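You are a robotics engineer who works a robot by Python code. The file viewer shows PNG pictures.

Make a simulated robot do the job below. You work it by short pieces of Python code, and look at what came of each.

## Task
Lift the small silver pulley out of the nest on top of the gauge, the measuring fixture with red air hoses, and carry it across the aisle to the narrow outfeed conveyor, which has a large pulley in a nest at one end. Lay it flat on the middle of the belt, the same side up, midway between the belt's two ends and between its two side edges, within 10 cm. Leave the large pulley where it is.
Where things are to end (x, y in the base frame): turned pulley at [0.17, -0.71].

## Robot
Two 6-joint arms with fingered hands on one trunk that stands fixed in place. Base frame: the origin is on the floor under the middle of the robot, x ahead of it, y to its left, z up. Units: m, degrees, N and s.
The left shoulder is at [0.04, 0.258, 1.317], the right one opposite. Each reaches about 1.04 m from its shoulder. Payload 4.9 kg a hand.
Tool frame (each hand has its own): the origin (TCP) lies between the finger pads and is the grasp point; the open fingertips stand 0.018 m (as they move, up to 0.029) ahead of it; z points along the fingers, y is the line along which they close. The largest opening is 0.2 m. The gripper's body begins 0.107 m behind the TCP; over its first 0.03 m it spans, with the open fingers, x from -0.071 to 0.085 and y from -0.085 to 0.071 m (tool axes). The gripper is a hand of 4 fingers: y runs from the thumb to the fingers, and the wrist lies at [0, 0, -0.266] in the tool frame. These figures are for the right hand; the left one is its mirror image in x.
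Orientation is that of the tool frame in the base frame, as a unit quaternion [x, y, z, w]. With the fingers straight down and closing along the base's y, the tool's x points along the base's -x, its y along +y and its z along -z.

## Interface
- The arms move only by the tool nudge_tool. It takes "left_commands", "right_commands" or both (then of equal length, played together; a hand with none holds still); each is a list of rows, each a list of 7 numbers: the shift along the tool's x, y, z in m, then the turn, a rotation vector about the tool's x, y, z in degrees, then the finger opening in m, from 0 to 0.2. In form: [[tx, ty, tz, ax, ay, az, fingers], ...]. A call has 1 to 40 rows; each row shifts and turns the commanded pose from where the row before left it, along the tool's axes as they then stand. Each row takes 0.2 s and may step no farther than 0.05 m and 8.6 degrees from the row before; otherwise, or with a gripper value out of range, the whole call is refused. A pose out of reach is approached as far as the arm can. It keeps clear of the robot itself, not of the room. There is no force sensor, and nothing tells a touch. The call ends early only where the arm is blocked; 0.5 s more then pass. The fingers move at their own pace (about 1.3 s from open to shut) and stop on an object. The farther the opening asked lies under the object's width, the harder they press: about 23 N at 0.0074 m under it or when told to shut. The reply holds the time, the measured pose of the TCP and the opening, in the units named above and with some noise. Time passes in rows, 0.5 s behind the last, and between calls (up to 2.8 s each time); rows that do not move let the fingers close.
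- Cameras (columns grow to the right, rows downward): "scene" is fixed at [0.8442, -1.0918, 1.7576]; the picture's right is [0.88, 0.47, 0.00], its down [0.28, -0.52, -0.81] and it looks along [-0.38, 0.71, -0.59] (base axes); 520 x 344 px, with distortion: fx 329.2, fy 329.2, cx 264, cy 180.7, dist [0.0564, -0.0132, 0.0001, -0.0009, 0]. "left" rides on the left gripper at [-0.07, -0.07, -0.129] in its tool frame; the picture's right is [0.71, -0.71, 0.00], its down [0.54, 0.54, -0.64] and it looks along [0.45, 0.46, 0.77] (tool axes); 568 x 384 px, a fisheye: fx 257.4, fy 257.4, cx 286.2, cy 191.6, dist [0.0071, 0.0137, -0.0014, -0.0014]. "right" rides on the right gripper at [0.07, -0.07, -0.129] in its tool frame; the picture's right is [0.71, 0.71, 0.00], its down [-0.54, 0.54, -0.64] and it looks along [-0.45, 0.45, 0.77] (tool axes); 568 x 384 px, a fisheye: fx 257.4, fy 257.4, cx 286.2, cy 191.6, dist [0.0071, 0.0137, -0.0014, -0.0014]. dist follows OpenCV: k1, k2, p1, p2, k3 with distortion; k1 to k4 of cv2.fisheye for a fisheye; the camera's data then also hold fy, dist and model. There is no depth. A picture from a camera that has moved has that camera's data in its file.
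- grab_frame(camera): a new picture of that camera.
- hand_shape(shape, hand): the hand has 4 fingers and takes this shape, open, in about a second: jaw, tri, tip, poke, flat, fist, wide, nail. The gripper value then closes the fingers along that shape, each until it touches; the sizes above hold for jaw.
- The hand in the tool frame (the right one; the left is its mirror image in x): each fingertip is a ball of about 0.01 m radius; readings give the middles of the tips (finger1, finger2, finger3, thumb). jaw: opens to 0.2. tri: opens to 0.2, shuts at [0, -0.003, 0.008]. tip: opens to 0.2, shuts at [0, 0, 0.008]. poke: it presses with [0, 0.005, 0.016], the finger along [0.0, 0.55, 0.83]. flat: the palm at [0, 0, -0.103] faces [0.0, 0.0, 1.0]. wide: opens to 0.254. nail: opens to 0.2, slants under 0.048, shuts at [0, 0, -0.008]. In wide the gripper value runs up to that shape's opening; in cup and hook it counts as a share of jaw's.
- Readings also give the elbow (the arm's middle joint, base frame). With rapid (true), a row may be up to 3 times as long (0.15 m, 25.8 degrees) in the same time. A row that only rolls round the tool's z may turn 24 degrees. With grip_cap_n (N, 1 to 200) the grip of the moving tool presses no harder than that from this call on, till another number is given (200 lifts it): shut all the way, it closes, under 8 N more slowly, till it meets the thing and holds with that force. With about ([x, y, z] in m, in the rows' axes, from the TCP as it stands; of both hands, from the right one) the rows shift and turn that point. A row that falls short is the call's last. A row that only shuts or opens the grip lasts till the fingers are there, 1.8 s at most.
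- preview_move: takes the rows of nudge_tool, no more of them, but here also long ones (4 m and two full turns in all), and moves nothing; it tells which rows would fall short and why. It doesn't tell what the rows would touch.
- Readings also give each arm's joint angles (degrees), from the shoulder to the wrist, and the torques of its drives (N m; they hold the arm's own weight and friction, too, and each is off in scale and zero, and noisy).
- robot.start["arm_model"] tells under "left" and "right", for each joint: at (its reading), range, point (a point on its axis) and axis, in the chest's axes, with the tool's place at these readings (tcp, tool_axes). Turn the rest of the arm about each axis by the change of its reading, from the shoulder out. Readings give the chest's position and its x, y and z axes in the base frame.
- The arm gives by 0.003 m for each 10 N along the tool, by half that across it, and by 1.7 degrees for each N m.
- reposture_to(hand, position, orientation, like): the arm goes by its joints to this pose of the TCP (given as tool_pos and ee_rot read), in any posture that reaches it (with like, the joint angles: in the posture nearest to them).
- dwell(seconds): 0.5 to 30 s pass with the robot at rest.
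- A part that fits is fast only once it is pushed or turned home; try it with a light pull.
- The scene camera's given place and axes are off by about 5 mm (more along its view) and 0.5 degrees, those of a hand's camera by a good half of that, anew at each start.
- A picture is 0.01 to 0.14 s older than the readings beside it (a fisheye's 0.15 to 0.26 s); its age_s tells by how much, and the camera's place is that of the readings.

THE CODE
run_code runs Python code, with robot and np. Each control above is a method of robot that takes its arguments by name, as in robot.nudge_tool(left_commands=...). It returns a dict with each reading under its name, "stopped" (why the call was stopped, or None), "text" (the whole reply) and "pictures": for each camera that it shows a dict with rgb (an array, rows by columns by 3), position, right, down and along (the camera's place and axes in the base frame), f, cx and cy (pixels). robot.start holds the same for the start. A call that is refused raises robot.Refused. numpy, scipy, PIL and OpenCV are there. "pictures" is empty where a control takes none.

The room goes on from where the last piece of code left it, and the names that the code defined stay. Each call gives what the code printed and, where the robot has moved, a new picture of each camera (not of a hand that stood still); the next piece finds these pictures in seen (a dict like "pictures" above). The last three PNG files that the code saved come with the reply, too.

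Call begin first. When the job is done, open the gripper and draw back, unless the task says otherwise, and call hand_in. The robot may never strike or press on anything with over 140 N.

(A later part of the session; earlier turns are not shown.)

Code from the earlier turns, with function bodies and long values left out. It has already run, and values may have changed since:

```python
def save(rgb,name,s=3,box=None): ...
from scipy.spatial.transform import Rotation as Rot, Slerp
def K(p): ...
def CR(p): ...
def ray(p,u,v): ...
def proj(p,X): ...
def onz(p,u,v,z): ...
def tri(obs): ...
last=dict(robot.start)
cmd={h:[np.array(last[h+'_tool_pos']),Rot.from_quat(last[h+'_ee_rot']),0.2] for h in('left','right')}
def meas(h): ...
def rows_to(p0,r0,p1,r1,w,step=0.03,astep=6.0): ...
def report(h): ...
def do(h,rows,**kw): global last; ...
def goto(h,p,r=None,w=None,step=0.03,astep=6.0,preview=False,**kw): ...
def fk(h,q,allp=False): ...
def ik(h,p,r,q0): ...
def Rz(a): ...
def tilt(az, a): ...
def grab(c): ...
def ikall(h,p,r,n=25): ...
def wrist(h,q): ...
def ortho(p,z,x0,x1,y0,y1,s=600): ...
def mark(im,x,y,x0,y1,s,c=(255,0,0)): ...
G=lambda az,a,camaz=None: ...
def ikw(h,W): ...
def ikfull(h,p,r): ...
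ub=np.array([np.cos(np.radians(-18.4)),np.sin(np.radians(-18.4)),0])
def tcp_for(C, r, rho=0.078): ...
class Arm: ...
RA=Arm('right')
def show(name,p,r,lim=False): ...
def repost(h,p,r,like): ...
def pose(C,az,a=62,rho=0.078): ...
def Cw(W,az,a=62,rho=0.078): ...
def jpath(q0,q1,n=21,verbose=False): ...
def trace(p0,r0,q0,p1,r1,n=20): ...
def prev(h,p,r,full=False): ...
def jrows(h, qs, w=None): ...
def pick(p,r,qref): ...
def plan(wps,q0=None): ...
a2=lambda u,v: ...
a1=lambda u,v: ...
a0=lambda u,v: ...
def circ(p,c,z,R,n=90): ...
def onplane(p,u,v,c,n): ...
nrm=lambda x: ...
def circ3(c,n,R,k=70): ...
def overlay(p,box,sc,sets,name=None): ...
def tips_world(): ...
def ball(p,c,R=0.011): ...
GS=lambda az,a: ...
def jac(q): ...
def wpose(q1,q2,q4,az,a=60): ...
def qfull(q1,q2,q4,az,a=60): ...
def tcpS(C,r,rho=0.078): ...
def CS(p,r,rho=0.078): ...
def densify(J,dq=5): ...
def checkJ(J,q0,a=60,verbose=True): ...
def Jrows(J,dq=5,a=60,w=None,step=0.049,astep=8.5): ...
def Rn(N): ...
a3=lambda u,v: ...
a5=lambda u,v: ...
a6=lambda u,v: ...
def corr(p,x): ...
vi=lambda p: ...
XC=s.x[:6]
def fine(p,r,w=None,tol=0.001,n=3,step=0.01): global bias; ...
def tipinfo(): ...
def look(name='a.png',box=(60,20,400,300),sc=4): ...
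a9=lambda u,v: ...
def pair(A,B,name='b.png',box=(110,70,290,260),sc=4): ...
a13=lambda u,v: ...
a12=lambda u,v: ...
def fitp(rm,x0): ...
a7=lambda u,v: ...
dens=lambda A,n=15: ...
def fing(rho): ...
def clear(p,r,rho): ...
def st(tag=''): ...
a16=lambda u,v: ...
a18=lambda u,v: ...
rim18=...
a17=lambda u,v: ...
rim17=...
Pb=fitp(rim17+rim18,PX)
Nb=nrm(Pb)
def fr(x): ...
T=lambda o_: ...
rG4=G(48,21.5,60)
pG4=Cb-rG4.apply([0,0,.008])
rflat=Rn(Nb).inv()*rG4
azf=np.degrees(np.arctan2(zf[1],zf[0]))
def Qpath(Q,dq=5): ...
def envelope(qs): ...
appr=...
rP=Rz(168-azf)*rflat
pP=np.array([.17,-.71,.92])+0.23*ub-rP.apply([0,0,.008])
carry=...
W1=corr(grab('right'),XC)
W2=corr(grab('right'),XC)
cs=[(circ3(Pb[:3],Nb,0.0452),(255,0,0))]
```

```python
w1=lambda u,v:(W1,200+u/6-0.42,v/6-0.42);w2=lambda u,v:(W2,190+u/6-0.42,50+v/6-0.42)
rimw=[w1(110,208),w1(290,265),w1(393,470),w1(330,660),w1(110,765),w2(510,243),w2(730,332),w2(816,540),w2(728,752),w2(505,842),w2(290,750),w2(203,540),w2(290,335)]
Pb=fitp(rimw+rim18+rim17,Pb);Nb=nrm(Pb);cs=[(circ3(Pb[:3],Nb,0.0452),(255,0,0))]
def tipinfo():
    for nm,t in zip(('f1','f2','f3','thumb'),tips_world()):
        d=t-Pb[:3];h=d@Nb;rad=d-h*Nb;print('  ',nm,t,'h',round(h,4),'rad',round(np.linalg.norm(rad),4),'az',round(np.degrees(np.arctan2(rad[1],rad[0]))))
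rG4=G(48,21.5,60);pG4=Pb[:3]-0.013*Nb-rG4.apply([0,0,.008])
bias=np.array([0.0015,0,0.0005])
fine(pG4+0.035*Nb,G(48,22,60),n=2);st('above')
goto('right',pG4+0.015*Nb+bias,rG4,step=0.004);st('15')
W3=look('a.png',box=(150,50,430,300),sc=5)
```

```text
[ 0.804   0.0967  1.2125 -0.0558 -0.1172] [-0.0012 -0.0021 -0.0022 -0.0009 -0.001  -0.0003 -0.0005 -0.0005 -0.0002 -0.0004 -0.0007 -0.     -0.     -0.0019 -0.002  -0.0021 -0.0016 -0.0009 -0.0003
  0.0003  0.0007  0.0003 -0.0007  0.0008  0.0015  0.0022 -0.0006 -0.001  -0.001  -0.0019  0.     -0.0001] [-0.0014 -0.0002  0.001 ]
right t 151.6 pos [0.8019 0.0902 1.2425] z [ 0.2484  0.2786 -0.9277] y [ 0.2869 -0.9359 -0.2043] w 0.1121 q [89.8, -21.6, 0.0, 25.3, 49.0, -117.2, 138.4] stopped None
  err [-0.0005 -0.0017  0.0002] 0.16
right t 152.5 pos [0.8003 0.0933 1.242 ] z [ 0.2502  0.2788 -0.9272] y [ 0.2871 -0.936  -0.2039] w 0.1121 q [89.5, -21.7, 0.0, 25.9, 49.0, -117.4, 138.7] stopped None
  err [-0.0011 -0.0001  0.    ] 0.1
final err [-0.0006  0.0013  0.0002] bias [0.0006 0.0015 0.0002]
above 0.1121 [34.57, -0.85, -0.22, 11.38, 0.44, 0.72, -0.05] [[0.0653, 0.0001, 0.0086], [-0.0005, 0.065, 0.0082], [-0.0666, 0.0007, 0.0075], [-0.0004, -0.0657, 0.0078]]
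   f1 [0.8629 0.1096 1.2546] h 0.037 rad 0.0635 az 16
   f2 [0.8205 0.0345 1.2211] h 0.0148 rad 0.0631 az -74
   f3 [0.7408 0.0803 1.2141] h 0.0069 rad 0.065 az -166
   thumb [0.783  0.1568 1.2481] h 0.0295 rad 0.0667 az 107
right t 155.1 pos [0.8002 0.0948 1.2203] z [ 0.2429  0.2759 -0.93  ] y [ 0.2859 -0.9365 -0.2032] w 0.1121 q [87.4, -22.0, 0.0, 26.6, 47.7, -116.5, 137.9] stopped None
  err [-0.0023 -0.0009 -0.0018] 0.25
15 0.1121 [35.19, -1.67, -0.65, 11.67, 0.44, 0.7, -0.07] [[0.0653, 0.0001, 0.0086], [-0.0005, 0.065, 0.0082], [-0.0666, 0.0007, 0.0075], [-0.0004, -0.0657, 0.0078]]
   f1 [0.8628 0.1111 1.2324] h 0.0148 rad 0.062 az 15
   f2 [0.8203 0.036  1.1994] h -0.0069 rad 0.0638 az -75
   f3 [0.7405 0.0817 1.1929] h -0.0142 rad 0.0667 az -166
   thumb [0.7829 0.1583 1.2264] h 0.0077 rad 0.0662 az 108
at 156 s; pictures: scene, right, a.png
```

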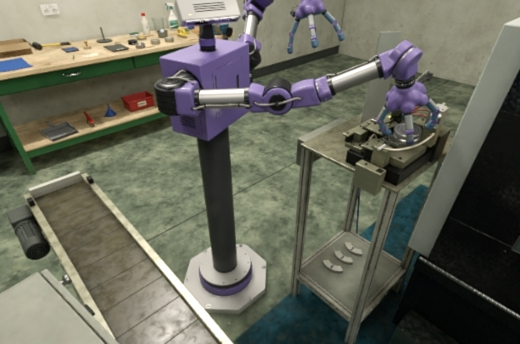

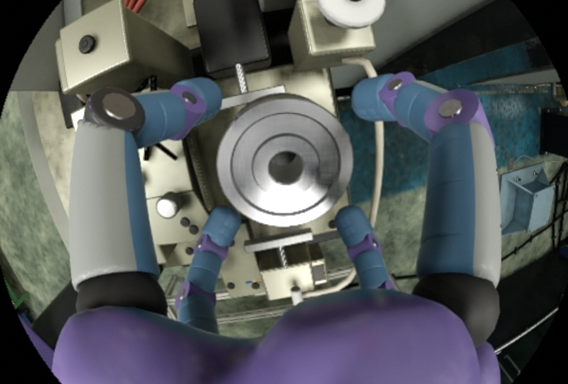

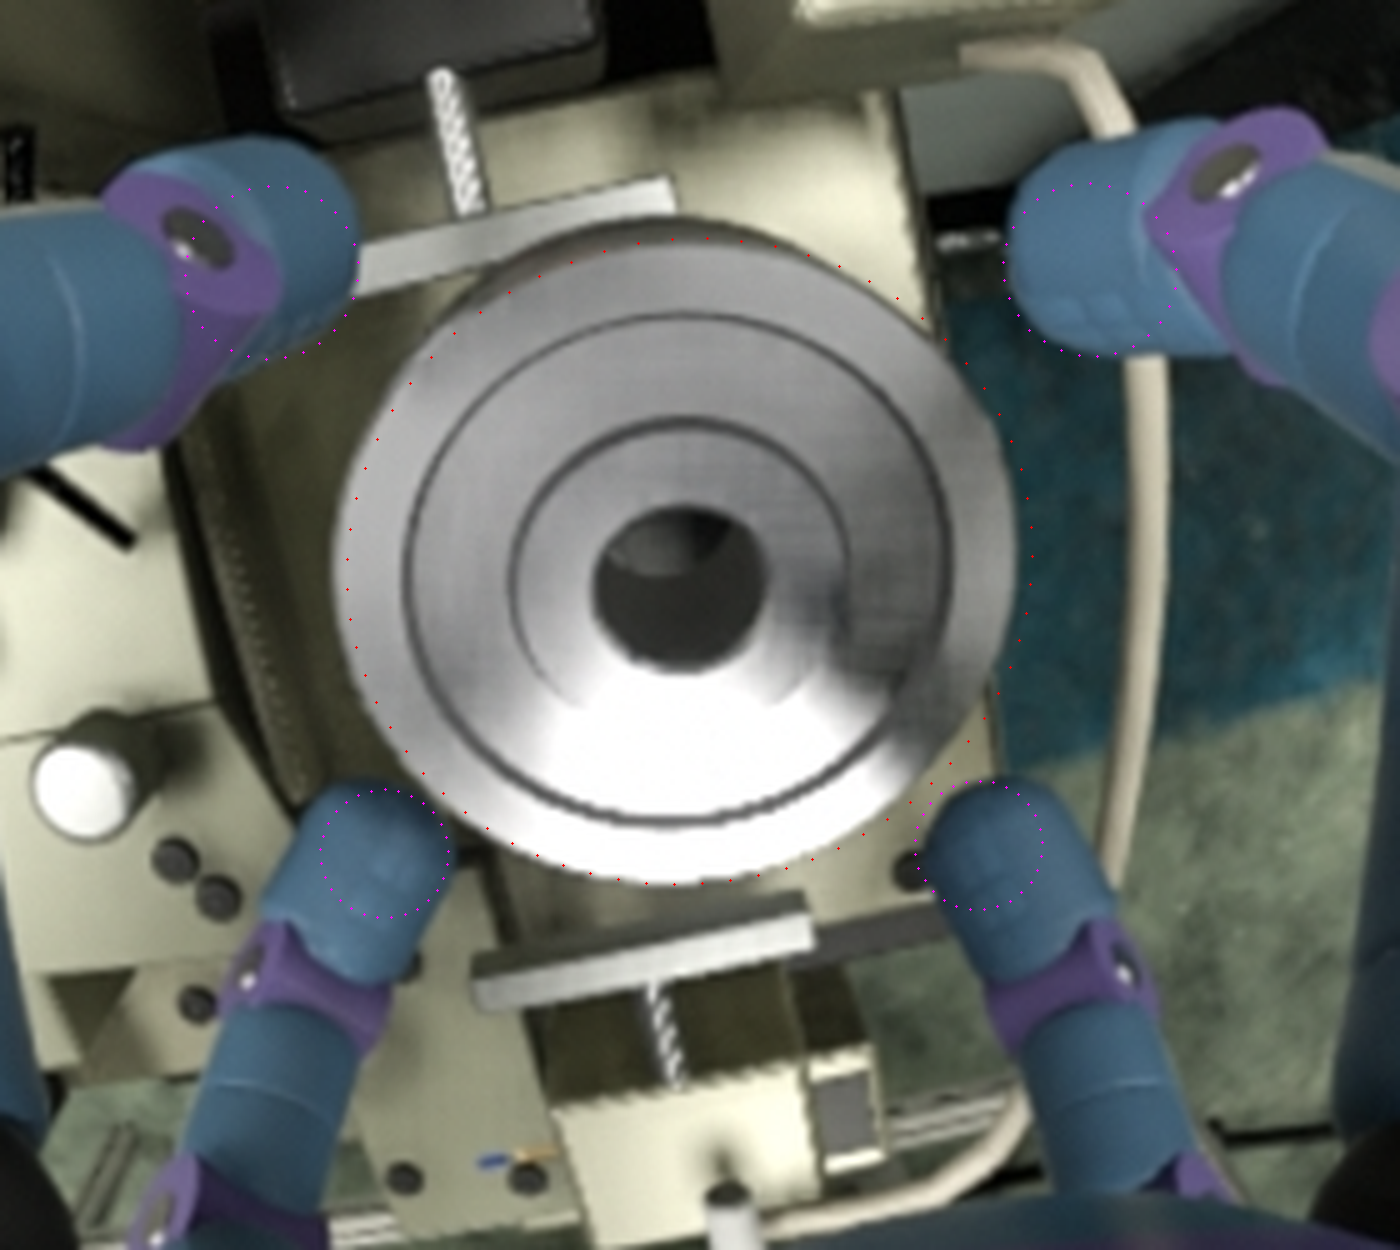

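```python
goto('right',cmd['right'][0]+[0.0005,0.001,0],w=0.103)
goto('right',cmd['right'][0]-0.007*Nb,step=0.004);st('8')
if last['right_joint torques'][0]>31.5:
    goto('right',cmd['right'][0]-0.006*Nb,step=0.003);st('2')
W4=look('a.png',box=(150,50,430,300),sc=5)
```

```text
right t 156.3 pos [0.8014 0.094  1.2215] z [ 0.2413  0.2738 -0.931 ] y [ 0.2855 -0.9369 -0.2016] w 0.0946 q [88.0, -22.0, 0.0, 25.6, 47.4, -115.8, 137.5] stopped None
  err [-0.0016 -0.0027 -0.0006] 0.25
right t 157.2 pos [0.801  0.0966 1.2143] z [ 0.2425  0.2761 -0.93  ] y [ 0.2878 -0.936  -0.2028] w 0.1021 q [86.8, -22.3, 0.0, 26.8, 46.9, -115.8, 137.5] stopped None
  err [-0.0024 -0.0009 -0.0009] 0.31
8 0.1021 [35.4, -1.17, -0.49, 11.43, 0.42, 0.7, -0.1] [[0.0611, -0.0005, 0.0087], [0.0005, 0.0609, 0.0089], [-0.0604, 0.0006, 0.0094], [0.0007, -0.0613, 0.0081]]
   f1 [0.8595 0.1127 1.2248] h 0.0073 rad 0.0586 az 17
   f2 [0.821  0.0421 1.1936] h -0.0133 rad 0.0587 az -74
   f3 [0.7474 0.0853 1.1867] h -0.0211 rad 0.0596 az -167
   thumb [0.7859 0.1563 1.2192] h 0.0007 rad 0.0627 az 107
right t 158.5 pos [0.8012 0.0975 1.211 ] z [ 0.2369  0.2756 -0.9316] y [ 0.2873 -0.9359 -0.2038] w 0.1018 q [87.1, -22.2, 0.0, 25.7, 46.7, -115.1, 137.2] stopped None
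  err [-0.0026 -0.0007  0.0018] 0.53
2 0.1016 [30.6, -2.76, -0.35, 9.07, 0.32, 0.04, -0.17] [[0.0611, -0.0005, 0.0087], [0.0005, 0.0609, 0.0089], [-0.0596, -0.0009, 0.0083], [0.0007, -0.0613, 0.0081]]
   f1 [0.86   0.1136 1.2216] h 0.0039 rad 0.059 az 17
   f2 [0.8212 0.0429 1.1907] h -0.0163 rad 0.0583 az -74
   f3 [0.7477 0.0875 1.1857] h -0.0224 rad 0.059 az -168
   thumb [0.7864 0.1572 1.2163] h -0.0024 rad 0.0631 az 106
at 159 s; pictures: scene, right, a.png
```

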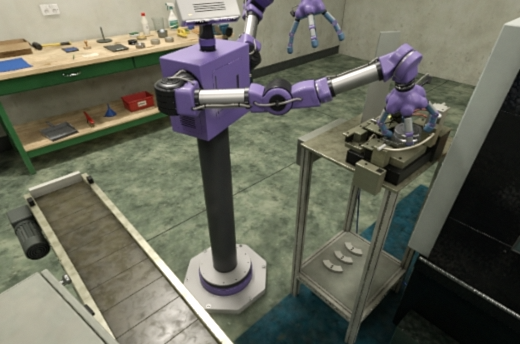

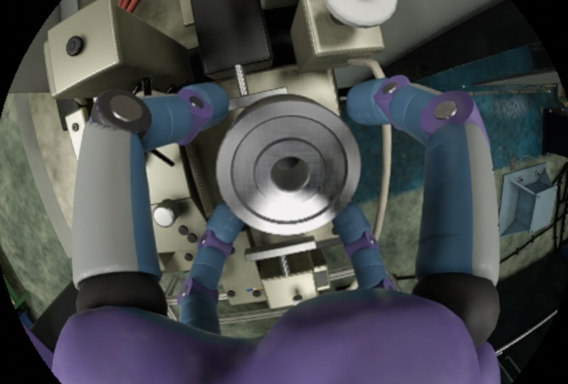

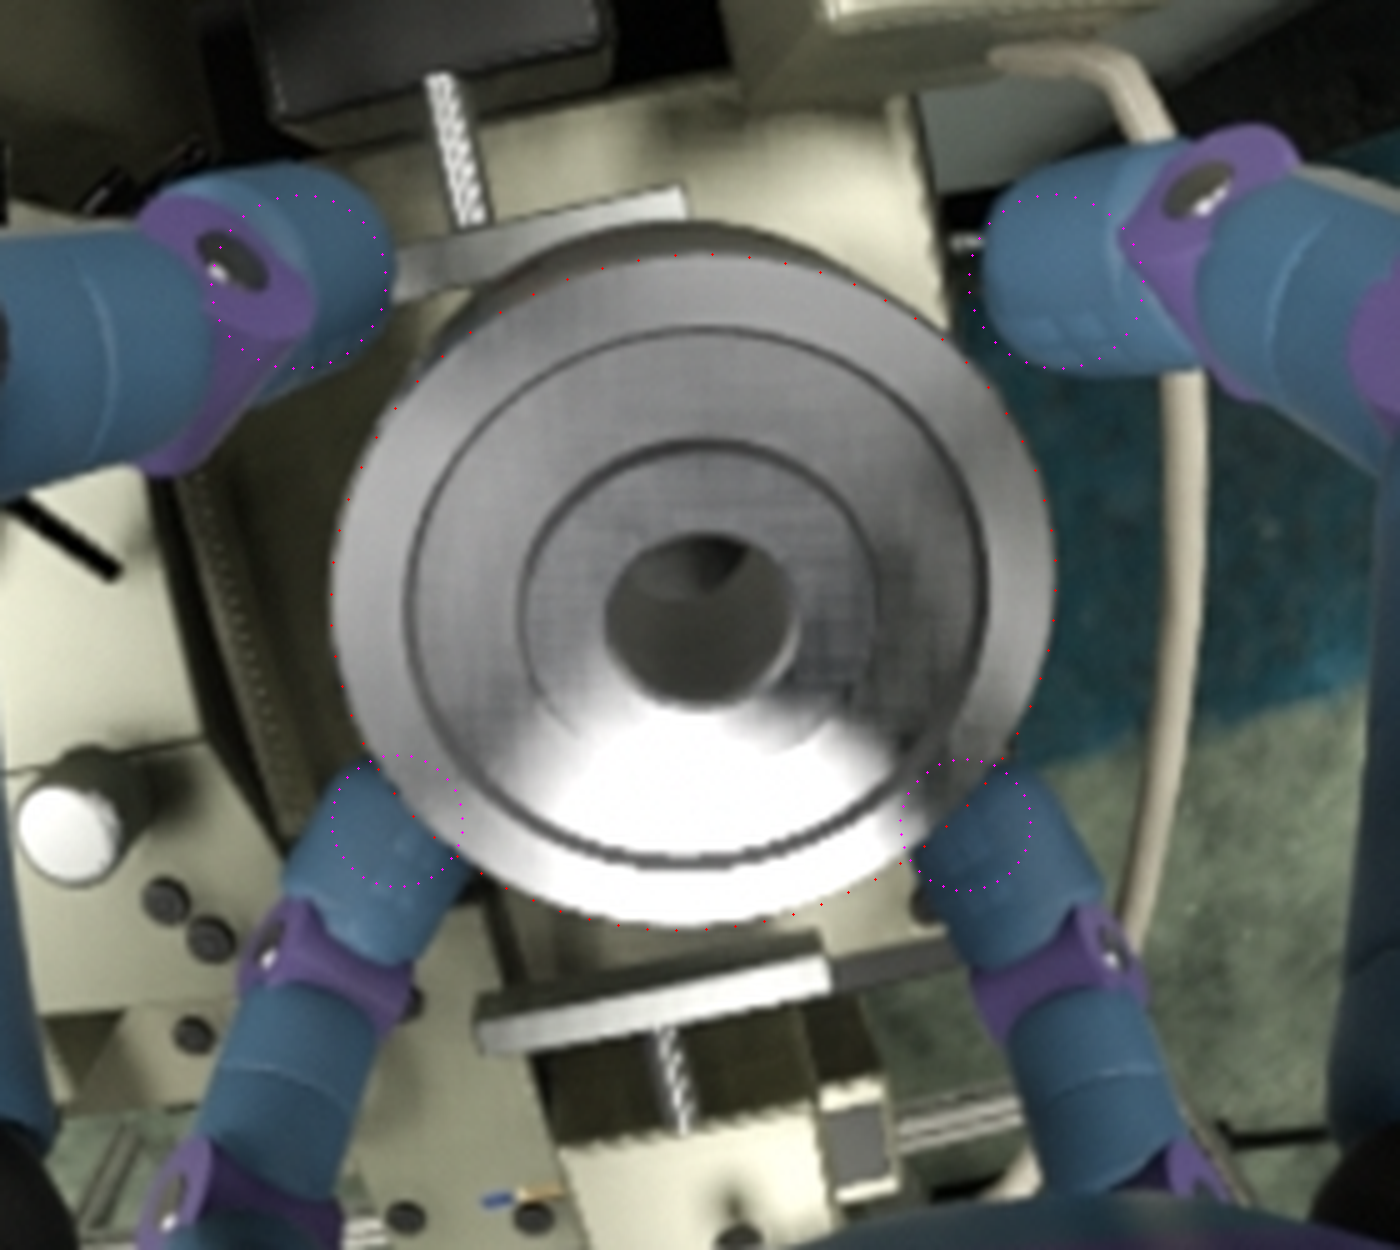

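```python
goto('right',cmd['right'][0]+0.005*Nb,step=0.003)
def tipsat(p,r,rho):
    return p+r.apply(np.array([[rho,0,.008],[0,rho,.008],[-rho,0,.008],[0,-rho,.008]]))
for t in (19.5,20,20.5):
  for az in (44,46,48):
    for ca in (68,76):
        r=G(az,t,ca);p=Pb[:3]-0.01*Nb-r.apply([0,0,.008]);p=p+Nb*(1.186-tipsat(p,r,0.059)[2,2])
        sl=[x for x in RA.ik(p,r,False) if -30<x[1]<90 and x[5]<0]
        if sl: print(t,az,ca,sl[0].round(1),((tipsat(p,r,0.054)-Pb[:3])@Nb).round(4))
```

```text
right t 159.7 pos [0.8008 0.0958 1.2144] z [ 0.2457  0.2704 -0.9309] y [ 0.2854 -0.9379 -0.1971] w 0.1028 q [86.8, -22.3, 0.0, 26.8, 46.6, -115.8, 137.5] stopped None
  err [-0.0027 -0.0018  0.0002] 0.16
19.5 44 68 [  91.1  -22.6    0.    19.1   44.  -112.1  127.7] [ 0.0036 -0.0102 -0.0201 -0.0063]
19.5 44 76 [  91.3  -22.6    0.    18.9   44.  -112.   119.7] [ 0.0046 -0.0077 -0.0194 -0.0072]
19.5 46 68 [  92.5  -22.3    0.    16.6   44.5 -110.7  126.8] [ 0.0031 -0.011  -0.0201 -0.006 ]
19.5 46 76 [  92.6  -22.3    0.    16.4   44.5 -110.6  118.8] [ 0.0043 -0.0085 -0.0194 -0.0067]
19.5 48 68 [  95.2  -22.     0.    11.6   44.7 -107.7  124.9] [ 0.0026 -0.0119 -0.0201 -0.0057]
19.5 48 76 [  95.9  -21.9    0.    10.5   44.6 -107.   116.5] [ 0.0039 -0.0093 -0.0194 -0.0063]
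20 44 68 [  89.3  -22.7    0.    22.4   44.3 -113.7  128.6] [ 0.0045 -0.0099 -0.02   -0.0057]
20 44 76 [  89.4  -22.7    0.    22.3   44.4 -113.8  120.6] [ 0.0055 -0.0073 -0.0194 -0.0066]
20 46 68 [  90.2  -22.4    0.    20.7   45.  -112.9  128. ] [ 0.004  -0.0107 -0.0201 -0.0053]
20 46 76 [  90.3  -22.4    0.    20.5   45.  -112.9  120. ] [ 0.0052 -0.0081 -0.0194 -0.0061]
20 48 68 [  91.4  -22.1    0.    18.4   45.5 -111.6  127.2] [ 0.0034 -0.0116 -0.0201 -0.005 ]
20 48 76 [  91.6  -22.1    0.    18.2   45.5 -111.6  119.2] [ 0.0048 -0.0089 -0.0194 -0.0057]
20.5 44 68 [  87.8  -22.7    0.    25.    44.6 -114.9  129.2] [ 0.0054 -0.0096 -0.02   -0.0051]
20.5 44 76 [  87.9  -22.7    0.    24.9   44.7 -115.   121.2] [ 0.0064 -0.0069 -0.0194 -0.006 ]
20.5 46 68 [  88.6  -22.4    0.    23.6   45.3 -114.3  128.8] [ 0.0049 -0.0105 -0.02   -0.0047]
20.5 46 76 [  88.7  -22.4    0.    23.5   45.4 -114.3  120.8] [ 0.0061 -0.0078 -0.0194 -0.0055]
20.5 48 68 [  89.5  -22.1    0.    21.8   45.9 -113.4  128.2] [ 0.0043 -0.0114 -0.0201 -0.0044]
20.5 48 76 [  89.7  -22.1    0.    21.7   46.  -113.4  120.2] [ 0.0057 -0.0086 -0.0194 -0.0051]
at 160 s; pictures: scene, right
```

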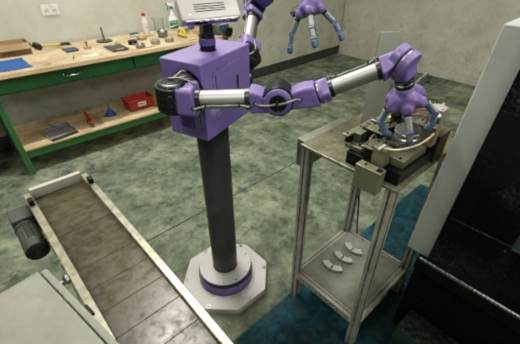

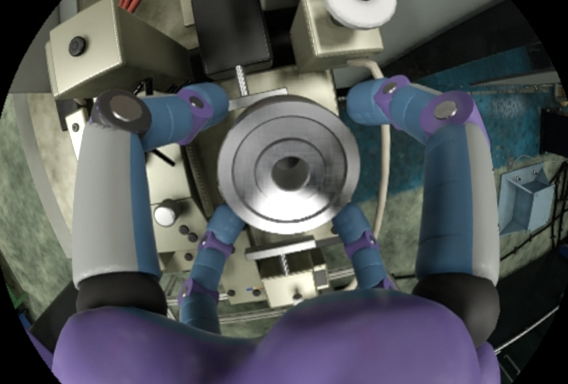

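```python
rG4=G(46.5,19.6,75);p=Pb[:3]-0.01*Nb-rG4.apply([0,0,.008]);pG4=p+Nb*(1.186-tipsat(p,rG4,0.059)[2,2])
bias=np.array([0.002,0.0012,0.0005])
goto('right',pG4+0.004*Nb+bias,rG4,step=0.003,astep=3);st('turn')
for k in range(4):
    if last['right_joint torques'][0]<31.8: break
    goto('right',cmd['right'][0]-0.003*Nb,step=0.003);st('down%d'%k)
W5=look('a.png',box=(150,50,430,300),sc=5)
```

```text
right t 161.4 pos [0.8029 0.0961 1.215 ] z [ 0.2319  0.2456 -0.9412] y [ 0.5114 -0.8539 -0.0968] w 0.1027 q [94.9, -22.1, 0.0, 13.0, 44.7, -108.9, 118.7] stopped None
  err [-0.0015 -0.0002 -0.002 ] 0.15
turn 0.1027 [34.99, 1.13, -0.13, 12.02, 0.53, 0.6, -0.12] [[0.0611, -0.0005, 0.0087], [0.0005, 0.0609, 0.0089], [-0.0616, 0.0001, 0.0079], [0.0007, -0.0613, 0.0081]]
   f1 [0.855  0.1266 1.2263] h 0.0073 rad 0.0603 az 31
   f2 [0.8363 0.0464 1.2008] h -0.0076 rad 0.0604 az -58
   f3 [0.7536 0.0695 1.1876] h -0.0188 rad 0.0596 az -150
   thumb [0.7738 0.1507 1.2132] h -0.0039 rad 0.0618 az 120
right t 162.3 pos [0.8038 0.0969 1.2133] z [ 0.227   0.2425 -0.9432] y [ 0.5111 -0.8541 -0.0966] w 0.1027 q [94.8, -22.1, 0.0, 12.5, 44.4, -108.2, 118.3] stopped None
  err [-0.0007  0.0002 -0.0007] 0.24
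down0 0.1027 [34.44, -0.29, -0.57, 12.09, 0.43, 0.68, -0.1] [[0.0611, -0.0005, 0.0087], [0.0005, 0.0609, 0.0089], [-0.0616, 0.0001, 0.0079], [0.0007, -0.0613, 0.0081]]
   f1 [0.856  0.1266 1.2247] h 0.0057 rad 0.061 az 30
   f2 [0.8373 0.0464 1.1992] h -0.0093 rad 0.0611 az -57
   f3 [0.7546 0.0695 1.186 ] h -0.0205 rad 0.0589 az -150
   thumb [0.7748 0.1507 1.2116] h -0.0055 rad 0.0612 az 119
right t 163.3 pos [0.8038 0.0959 1.211 ] z [ 0.2261  0.2445 -0.9429] y [ 0.513  -0.8528 -0.0981] w 0.1026 q [94.3, -22.1, 0.0, 13.1, 44.3, -108.4, 118.4] stopped None
  err [-0.0009 -0.0011 -0.    ] 0.29
down1 0.1026 [34.64, 0.06, -0.14, 11.45, 0.43, 0.6, -0.12] [[0.0611, -0.0005, 0.0087], [0.0005, 0.0609, 0.0089], [-0.0613, 0.0, 0.0076], [0.0007, -0.0613, 0.0081]]
   f1 [0.8558 0.1267 1.2223] h 0.0033 rad 0.0605 az 30
   f2 [0.8372 0.0463 1.1969] h -0.0115 rad 0.0612 az -58
   f3 [0.7545 0.0694 1.1844] h -0.022 rad 0.0592 az -150
   thumb [0.7745 0.1505 1.2095] h -0.0076 rad 0.061 az 120
right t 164.4 pos [0.8021 0.0945 1.2113] z [ 0.2248  0.2422 -0.9438] y [ 0.5127 -0.8531 -0.0968] w 0.1021 q [93.2, -22.2, 0.0, 14.9, 44.5, -109.8, 119.3] stopped None
  err [-0.0028 -0.0029  0.0033] 0.38
down2 0.102 [32.29, -0.25, -0.24, 10.02, 0.48, 0.61, -0.07] [[0.0611, -0.0005, 0.0087], [0.0005, 0.0609, 0.0089], [-0.0605, -0.0003, 0.0076], [0.0007, -0.0613, 0.0081]]
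   f1 [0.8545 0.125  1.2225] h 0.0038 rad 0.0586 az 30
   f2 [0.8356 0.0446 1.1974] h -0.0107 rad 0.0618 az -60
   f3 [0.7535 0.0685 1.1852] h -0.0211 rad 0.0604 az -149
   thumb [0.7732 0.1489 1.2098] h -0.0071 rad 0.0604 az 121
right t 165.8 pos [0.8002 0.0946 1.2086] z [ 0.2221  0.2373 -0.9457] y [ 0.5118 -0.8539 -0.0941] w 0.102 q [93.1, -22.3, 0.0, 15.1, 44.5, -110.2, 119.4] stopped None
  err [-0.0048 -0.0031  0.0035] 0.65
down3 0.1019 [28.71, -0.93, -0.07, 7.9, 0.62, 0.46, -0.07] [[0.0611, -0.0005, 0.0087], [0.0005, 0.0609, 0.0089], [-0.0587, -0.0002, 0.0084], [0.0007, -0.0613, 0.0081]]
   f1 [0.8526 0.1251 1.2197] h 0.0012 rad 0.0567 az 30
   f2 [0.8338 0.0446 1.1949] h -0.0131 rad 0.0611 az -62
   f3 [0.7532 0.0693 1.1827] h -0.0236 rad 0.0605 az -150
   thumb [0.7712 0.1489 1.2072] h -0.0095 rad 0.0612 az 123
at 166 s; pictures: scene, right, a.png
```

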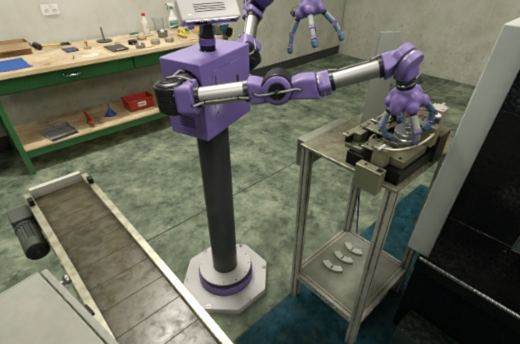

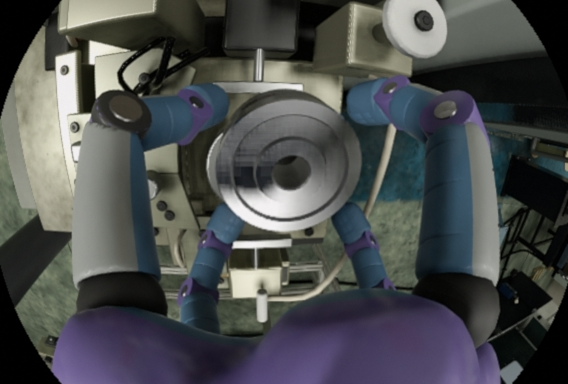

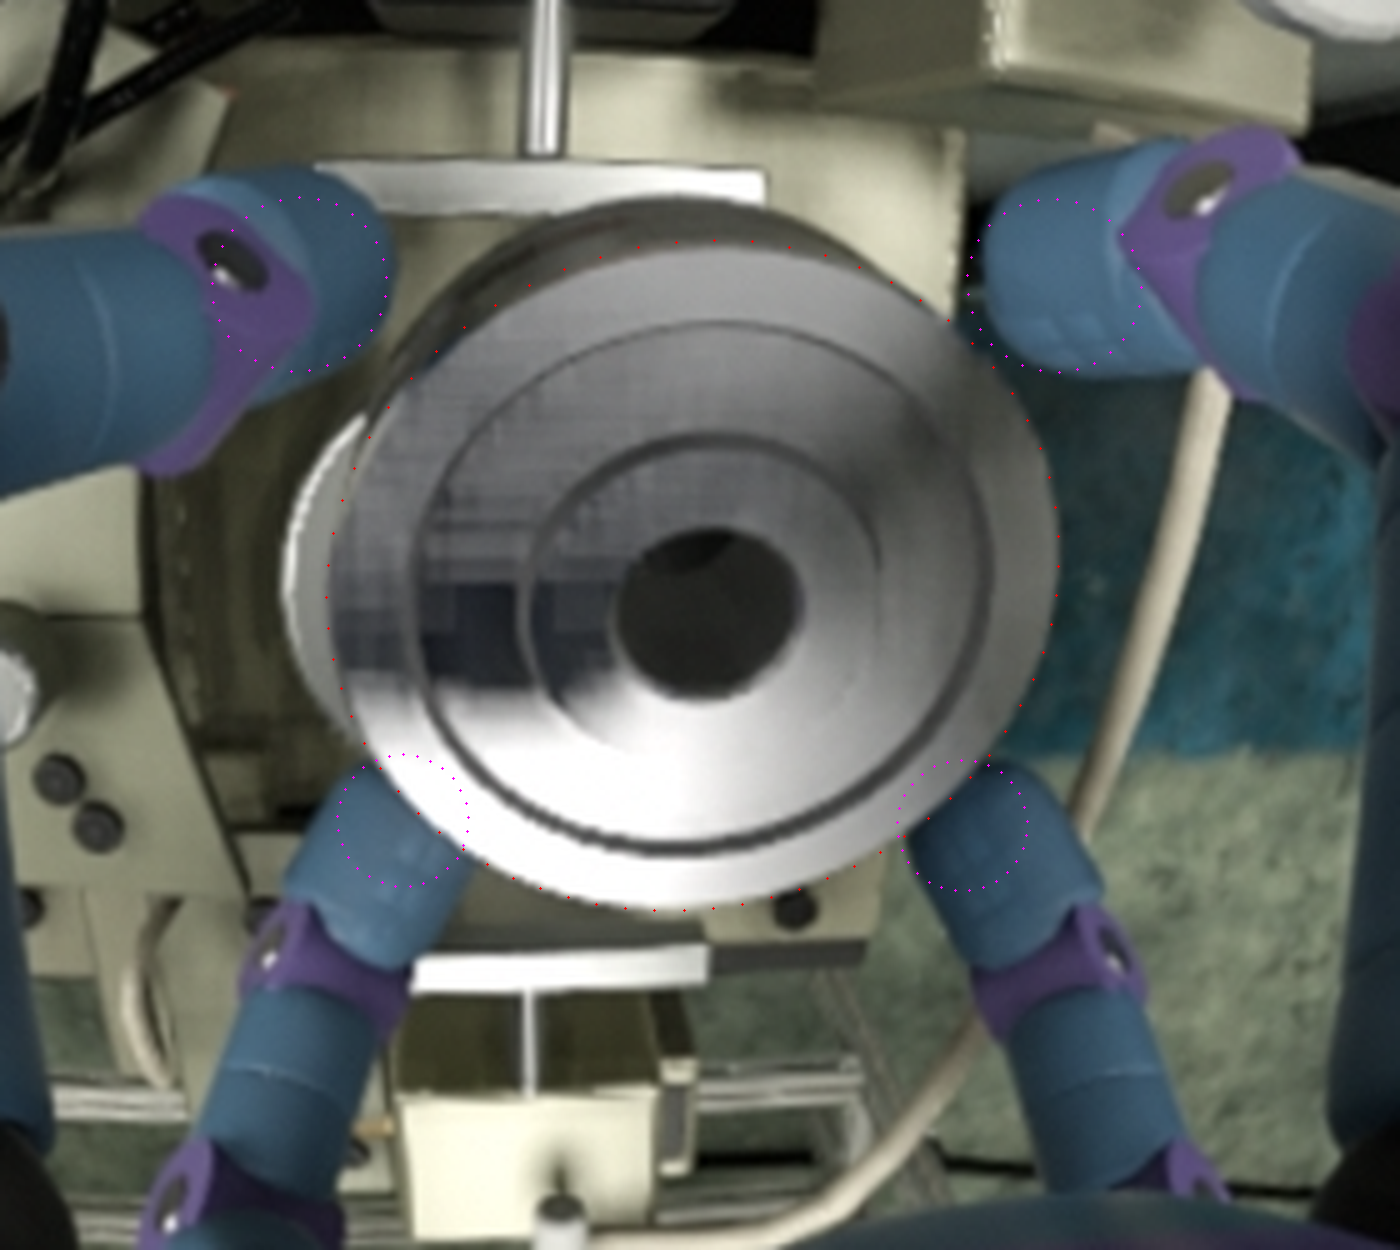

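```python
goto('right',None,w=0.0,grip_cap_n=5);st('cap5')
goto('right',None,w=0.0,grip_cap_n=12);st('cap12')
W6=look('a.png',box=(150,50,430,300),sc=5)
```

```text
right t 167.4 pos [0.8012 0.0961 1.2059] z [ 0.2235  0.2399 -0.9447] y [ 0.5125 -0.8534 -0.0954] w 0.0893 q [92.6, -22.3, 0.0, 15.5, 44.5, -110.1, 119.4] stopped None
  err [-0.0038 -0.0016  0.0008] 0.5
cap5 0.0894 [32.89, 0.67, -0.45, 11.24, 0.35, 1.03, -0.11] [[0.0557, -0.0002, 0.0081], [0.0002, 0.052, 0.0083], [-0.0522, 0.0002, 0.0072], [-0.0005, -0.0544, 0.0084]]
   f1 [0.8492 0.1242 1.2158] h -0.0024 rad 0.0529 az 31
   f2 [0.83   0.0541 1.1928] h -0.016 rad 0.0511 az -61
   f3 [0.7598 0.0738 1.1824] h -0.0247 rad 0.0527 az -151
   thumb [0.7749 0.1445 1.2032] h -0.0132 rad 0.0553 az 123
right t 168.5 pos [0.8016 0.0965 1.2056] z [ 0.2237  0.2459 -0.9431] y [ 0.5131 -0.8524 -0.1005] w 0.0884 q [92.4, -22.3, 0.0, 15.8, 44.5, -110.1, 119.4] stopped None
  err [-0.0034 -0.0012  0.0005] 0.44
cap12 0.088 [33.12, 0.36, -0.36, 11.75, 0.45, 0.98, -0.04] [[0.0548, 0.0002, 0.008], [-0.0003, 0.0515, 0.0081], [-0.0522, 0.0002, 0.0072], [0.0, -0.053, 0.0078]]
   f1 [0.849  0.1235 1.2155] h -0.0027 rad 0.0524 az 31
   f2 [0.8297 0.0544 1.1928] h -0.0161 rad 0.0508 az -61
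   f3 [0.7602 0.0739 1.1823] h -0.0249 rad 0.0523 az -150
   thumb [0.7762 0.1435 1.2037] h -0.0127 rad 0.0537 az 122
at 169 s; pictures: scene, right, a.png
```

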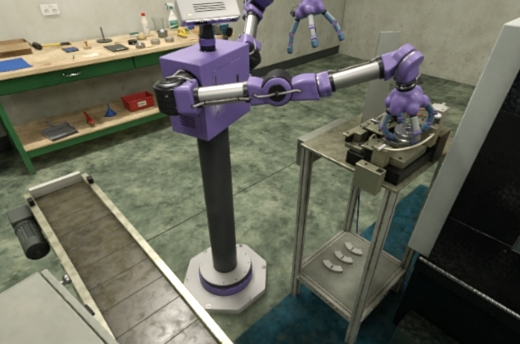

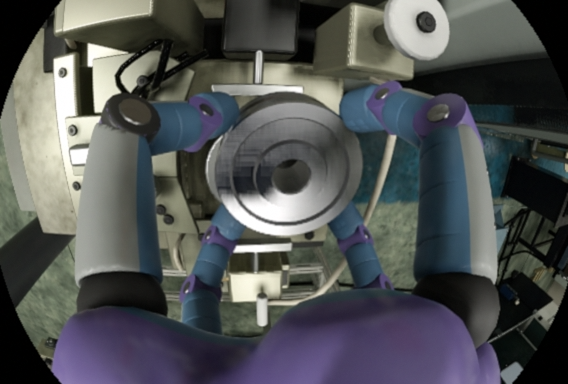

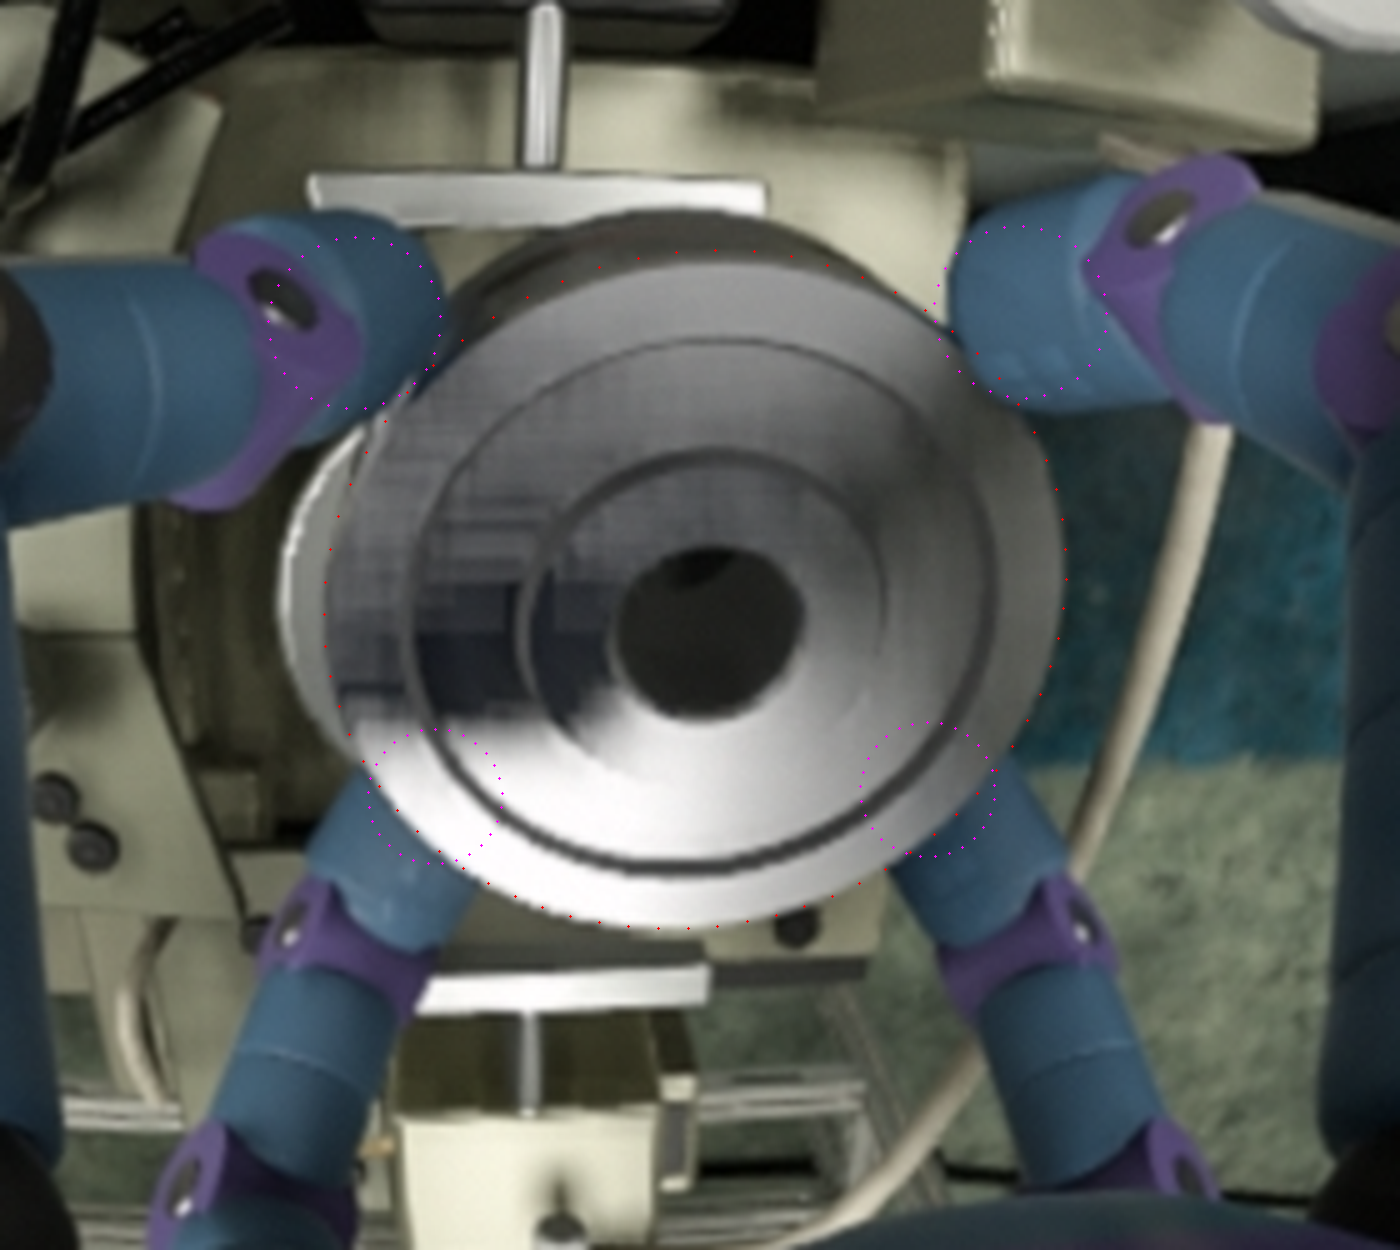

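```python
goto('right',None,w=0.0,grip_cap_n=200);st('full')
W7=corr(grab('right'),XC)
up=np.array([-0.14,-0.17,0.975])
goto('right',cmd['right'][0]+0.013*up,step=0.003);st('lift')
W8=corr(grab('right'),XC)
pair(W7,W8,'a.png',box=(180,60,400,270),sc=3.4)
```

```text
right t 169.6 pos [0.8016 0.0965 1.2055] z [ 0.2237  0.2459 -0.9431] y [ 0.5131 -0.8524 -0.1005] w 0.0872 q [92.4, -22.3, 0.0, 15.8, 44.5, -110.1, 119.4] stopped None
  err [-0.0034 -0.0012  0.0004] 0.44
full 0.0875 [33.74, 0.16, -0.67, 10.6, 0.13, 0.77, -0.06] [[0.0535, -0.0001, 0.0067], [-0.0002, 0.0498, 0.0076], [-0.0508, 0.0006, 0.0062], [0.0, -0.053, 0.0078]]
   f1 [0.8474 0.1229 1.216 ] h -0.002 rad 0.0508 az 31
   f2 [0.8287 0.0558 1.1932] h -0.0158 rad 0.049 az -61
   f3 [0.7612 0.0741 1.1834] h -0.0239 rad 0.0512 az -150
   thumb [0.7761 0.1436 1.2034] h -0.013 rad 0.0538 az 122
right t 172.3 pos [0.8017 0.0935 1.2186] z [ 0.2285  0.2431 -0.9427] y [ 0.5128 -0.8532 -0.0957] w 0.0875 q [93.9, -22.1, 0.0, 15.0, 45.2, -110.6, 119.7] stopped None
  err [-0.0015 -0.002   0.0009] 0.17
lift 0.0875 [39.35, -0.63, -0.4, 14.15, 0.61, 1.13, -0.1] [[0.0535, -0.0001, 0.0067], [-0.0002, 0.0498, 0.0076], [-0.0508, 0.0006, 0.0062], [0.0, -0.053, 0.0078]]
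   f1 [0.8462 0.1211 1.2275] h 0.0097 rad 0.05 az 31
   f2 [0.8275 0.054  1.2047] h -0.0041 rad 0.0492 az -62
   f3 [0.7601 0.0722 1.1946] h -0.0125 rad 0.0519 az -150
   thumb [0.775  0.1418 1.2144] h -0.0018 rad 0.0537 az 123
at 173 s; pictures: scene, right, a.png
```

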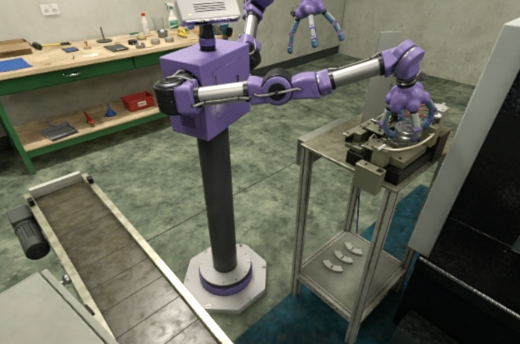

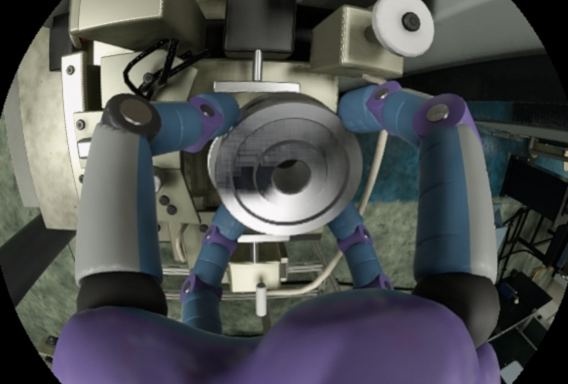

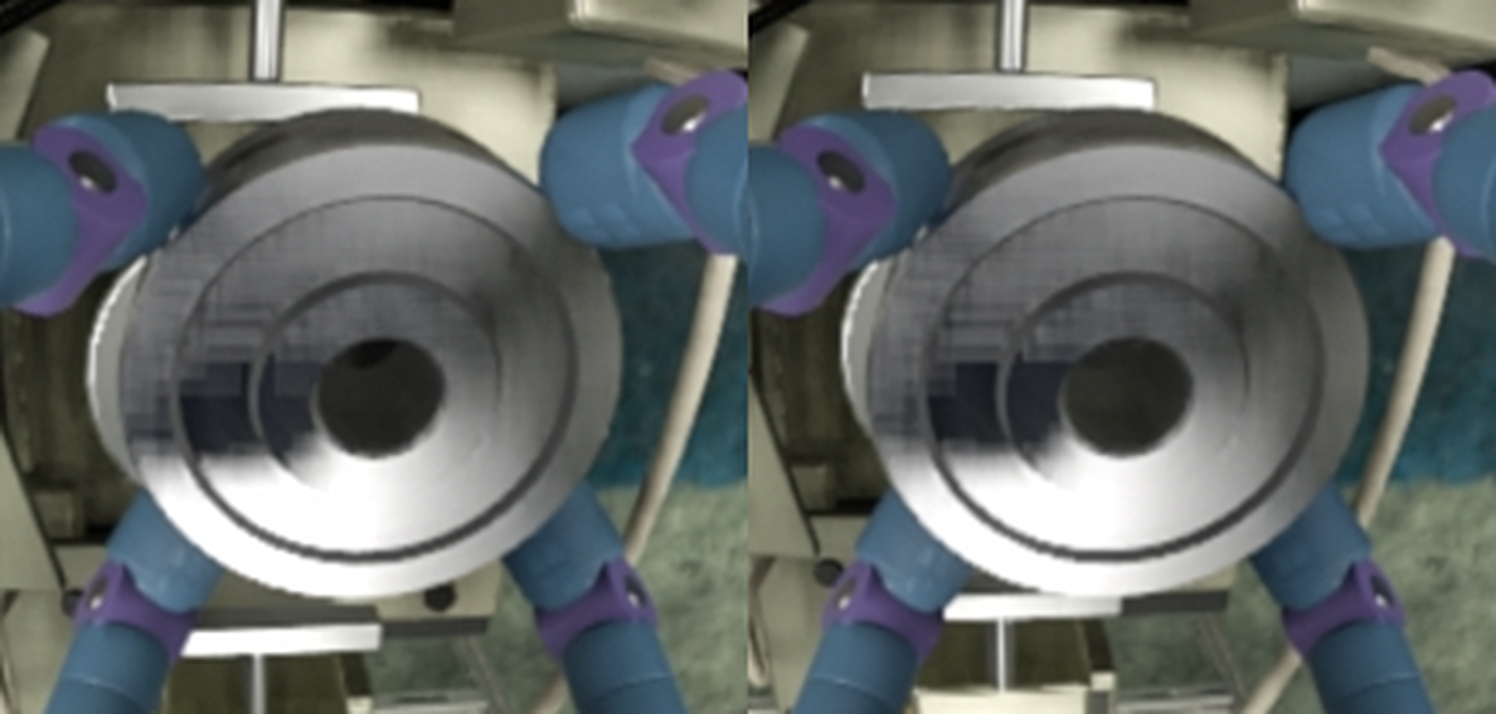

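```python
r7=Rot.from_matrix(np.array([np.cross([0.5131,-0.8524,-0.1005],[0.2237,0.2459,-0.9431]),[0.5131,-0.8524,-0.1005],[0.2237,0.2459,-0.9431]]).T)
Ct=r7.inv().apply(Pb[:3]-np.array([0.8016,0.0965,1.2055]));Nt=r7.inv().apply(Nb);print(Ct,Nt)
wps=[(cmd['right'][0]+[-0.006,-0.008,0.025],G(46.5,21,75)),(cmd['right'][0]+[-0.008,-0.025,0.055],G(44,22,72))]
if plan(wps):
    for p,r in wps: goto('right',p,r,step=0.006,astep=2)
    robot.dwell(seconds=3);st('held')
    W9=corr(grab('right'),XC);pair(W7,W9,'a.png',box=(180,60,400,270),sc=3.4)
```

```text
[ 0.0043  0.0004 -0.006 ] [ 0.2148 -0.029  -0.9762]
[0.7972 0.0875 1.2427] [  89.  -22.    0.   27.   49. -120.  125.] margin 0.9 maxstep 3.3 elbow [ 0.3867 -0.119   1.3442]
[0.7952 0.0705 1.2727] [  89.  -21.    0.   32.   52. -126.  131.] margin 1.2 maxstep 0.3 elbow [ 0.3892 -0.1248  1.3413]
right t 174.3 pos [0.796  0.0873 1.243 ] z [ 0.2462  0.2592 -0.9339] y [ 0.512  -0.8529 -0.1018] w 0.0874 q [88.3, -22.0, 0.0, 28.7, 49.4, -121.0, 125.7] stopped None
  err [-0.0012 -0.0002  0.0003] 0.08
right t 175.9 pos [0.7927 0.0683 1.2736] z [ 0.2652  0.2566 -0.9294] y [ 0.4738 -0.8742 -0.1062] w 0.0875 q [88.4, -21.0, 0.0, 33.2, 52.9, -126.7, 131.5] stopped None
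  err [-0.0025 -0.0022  0.0009] 0.48
held 0.0874 [39.03, -1.35, -0.34, 13.86, 0.65, 1.19, -0.12] [[0.0538, -0.001, 0.0076], [0.0, 0.0507, 0.0082], [-0.0508, 0.0006, 0.0062], [0.0, -0.053, 0.0078]]
   f1 [0.8394 0.0933 1.2852] h 0.0705 rad 0.0397 az 7
   f2 [0.8189 0.026  1.2603] h 0.0547 rad 0.067 az -74
   f3 [0.752  0.0484 1.2494] h 0.0451 rad 0.0661 az -139
   thumb [0.7697 0.1166 1.2715] h 0.058 rad 0.0411 az 139
at 179 s; pictures: scene, right, a.png
```

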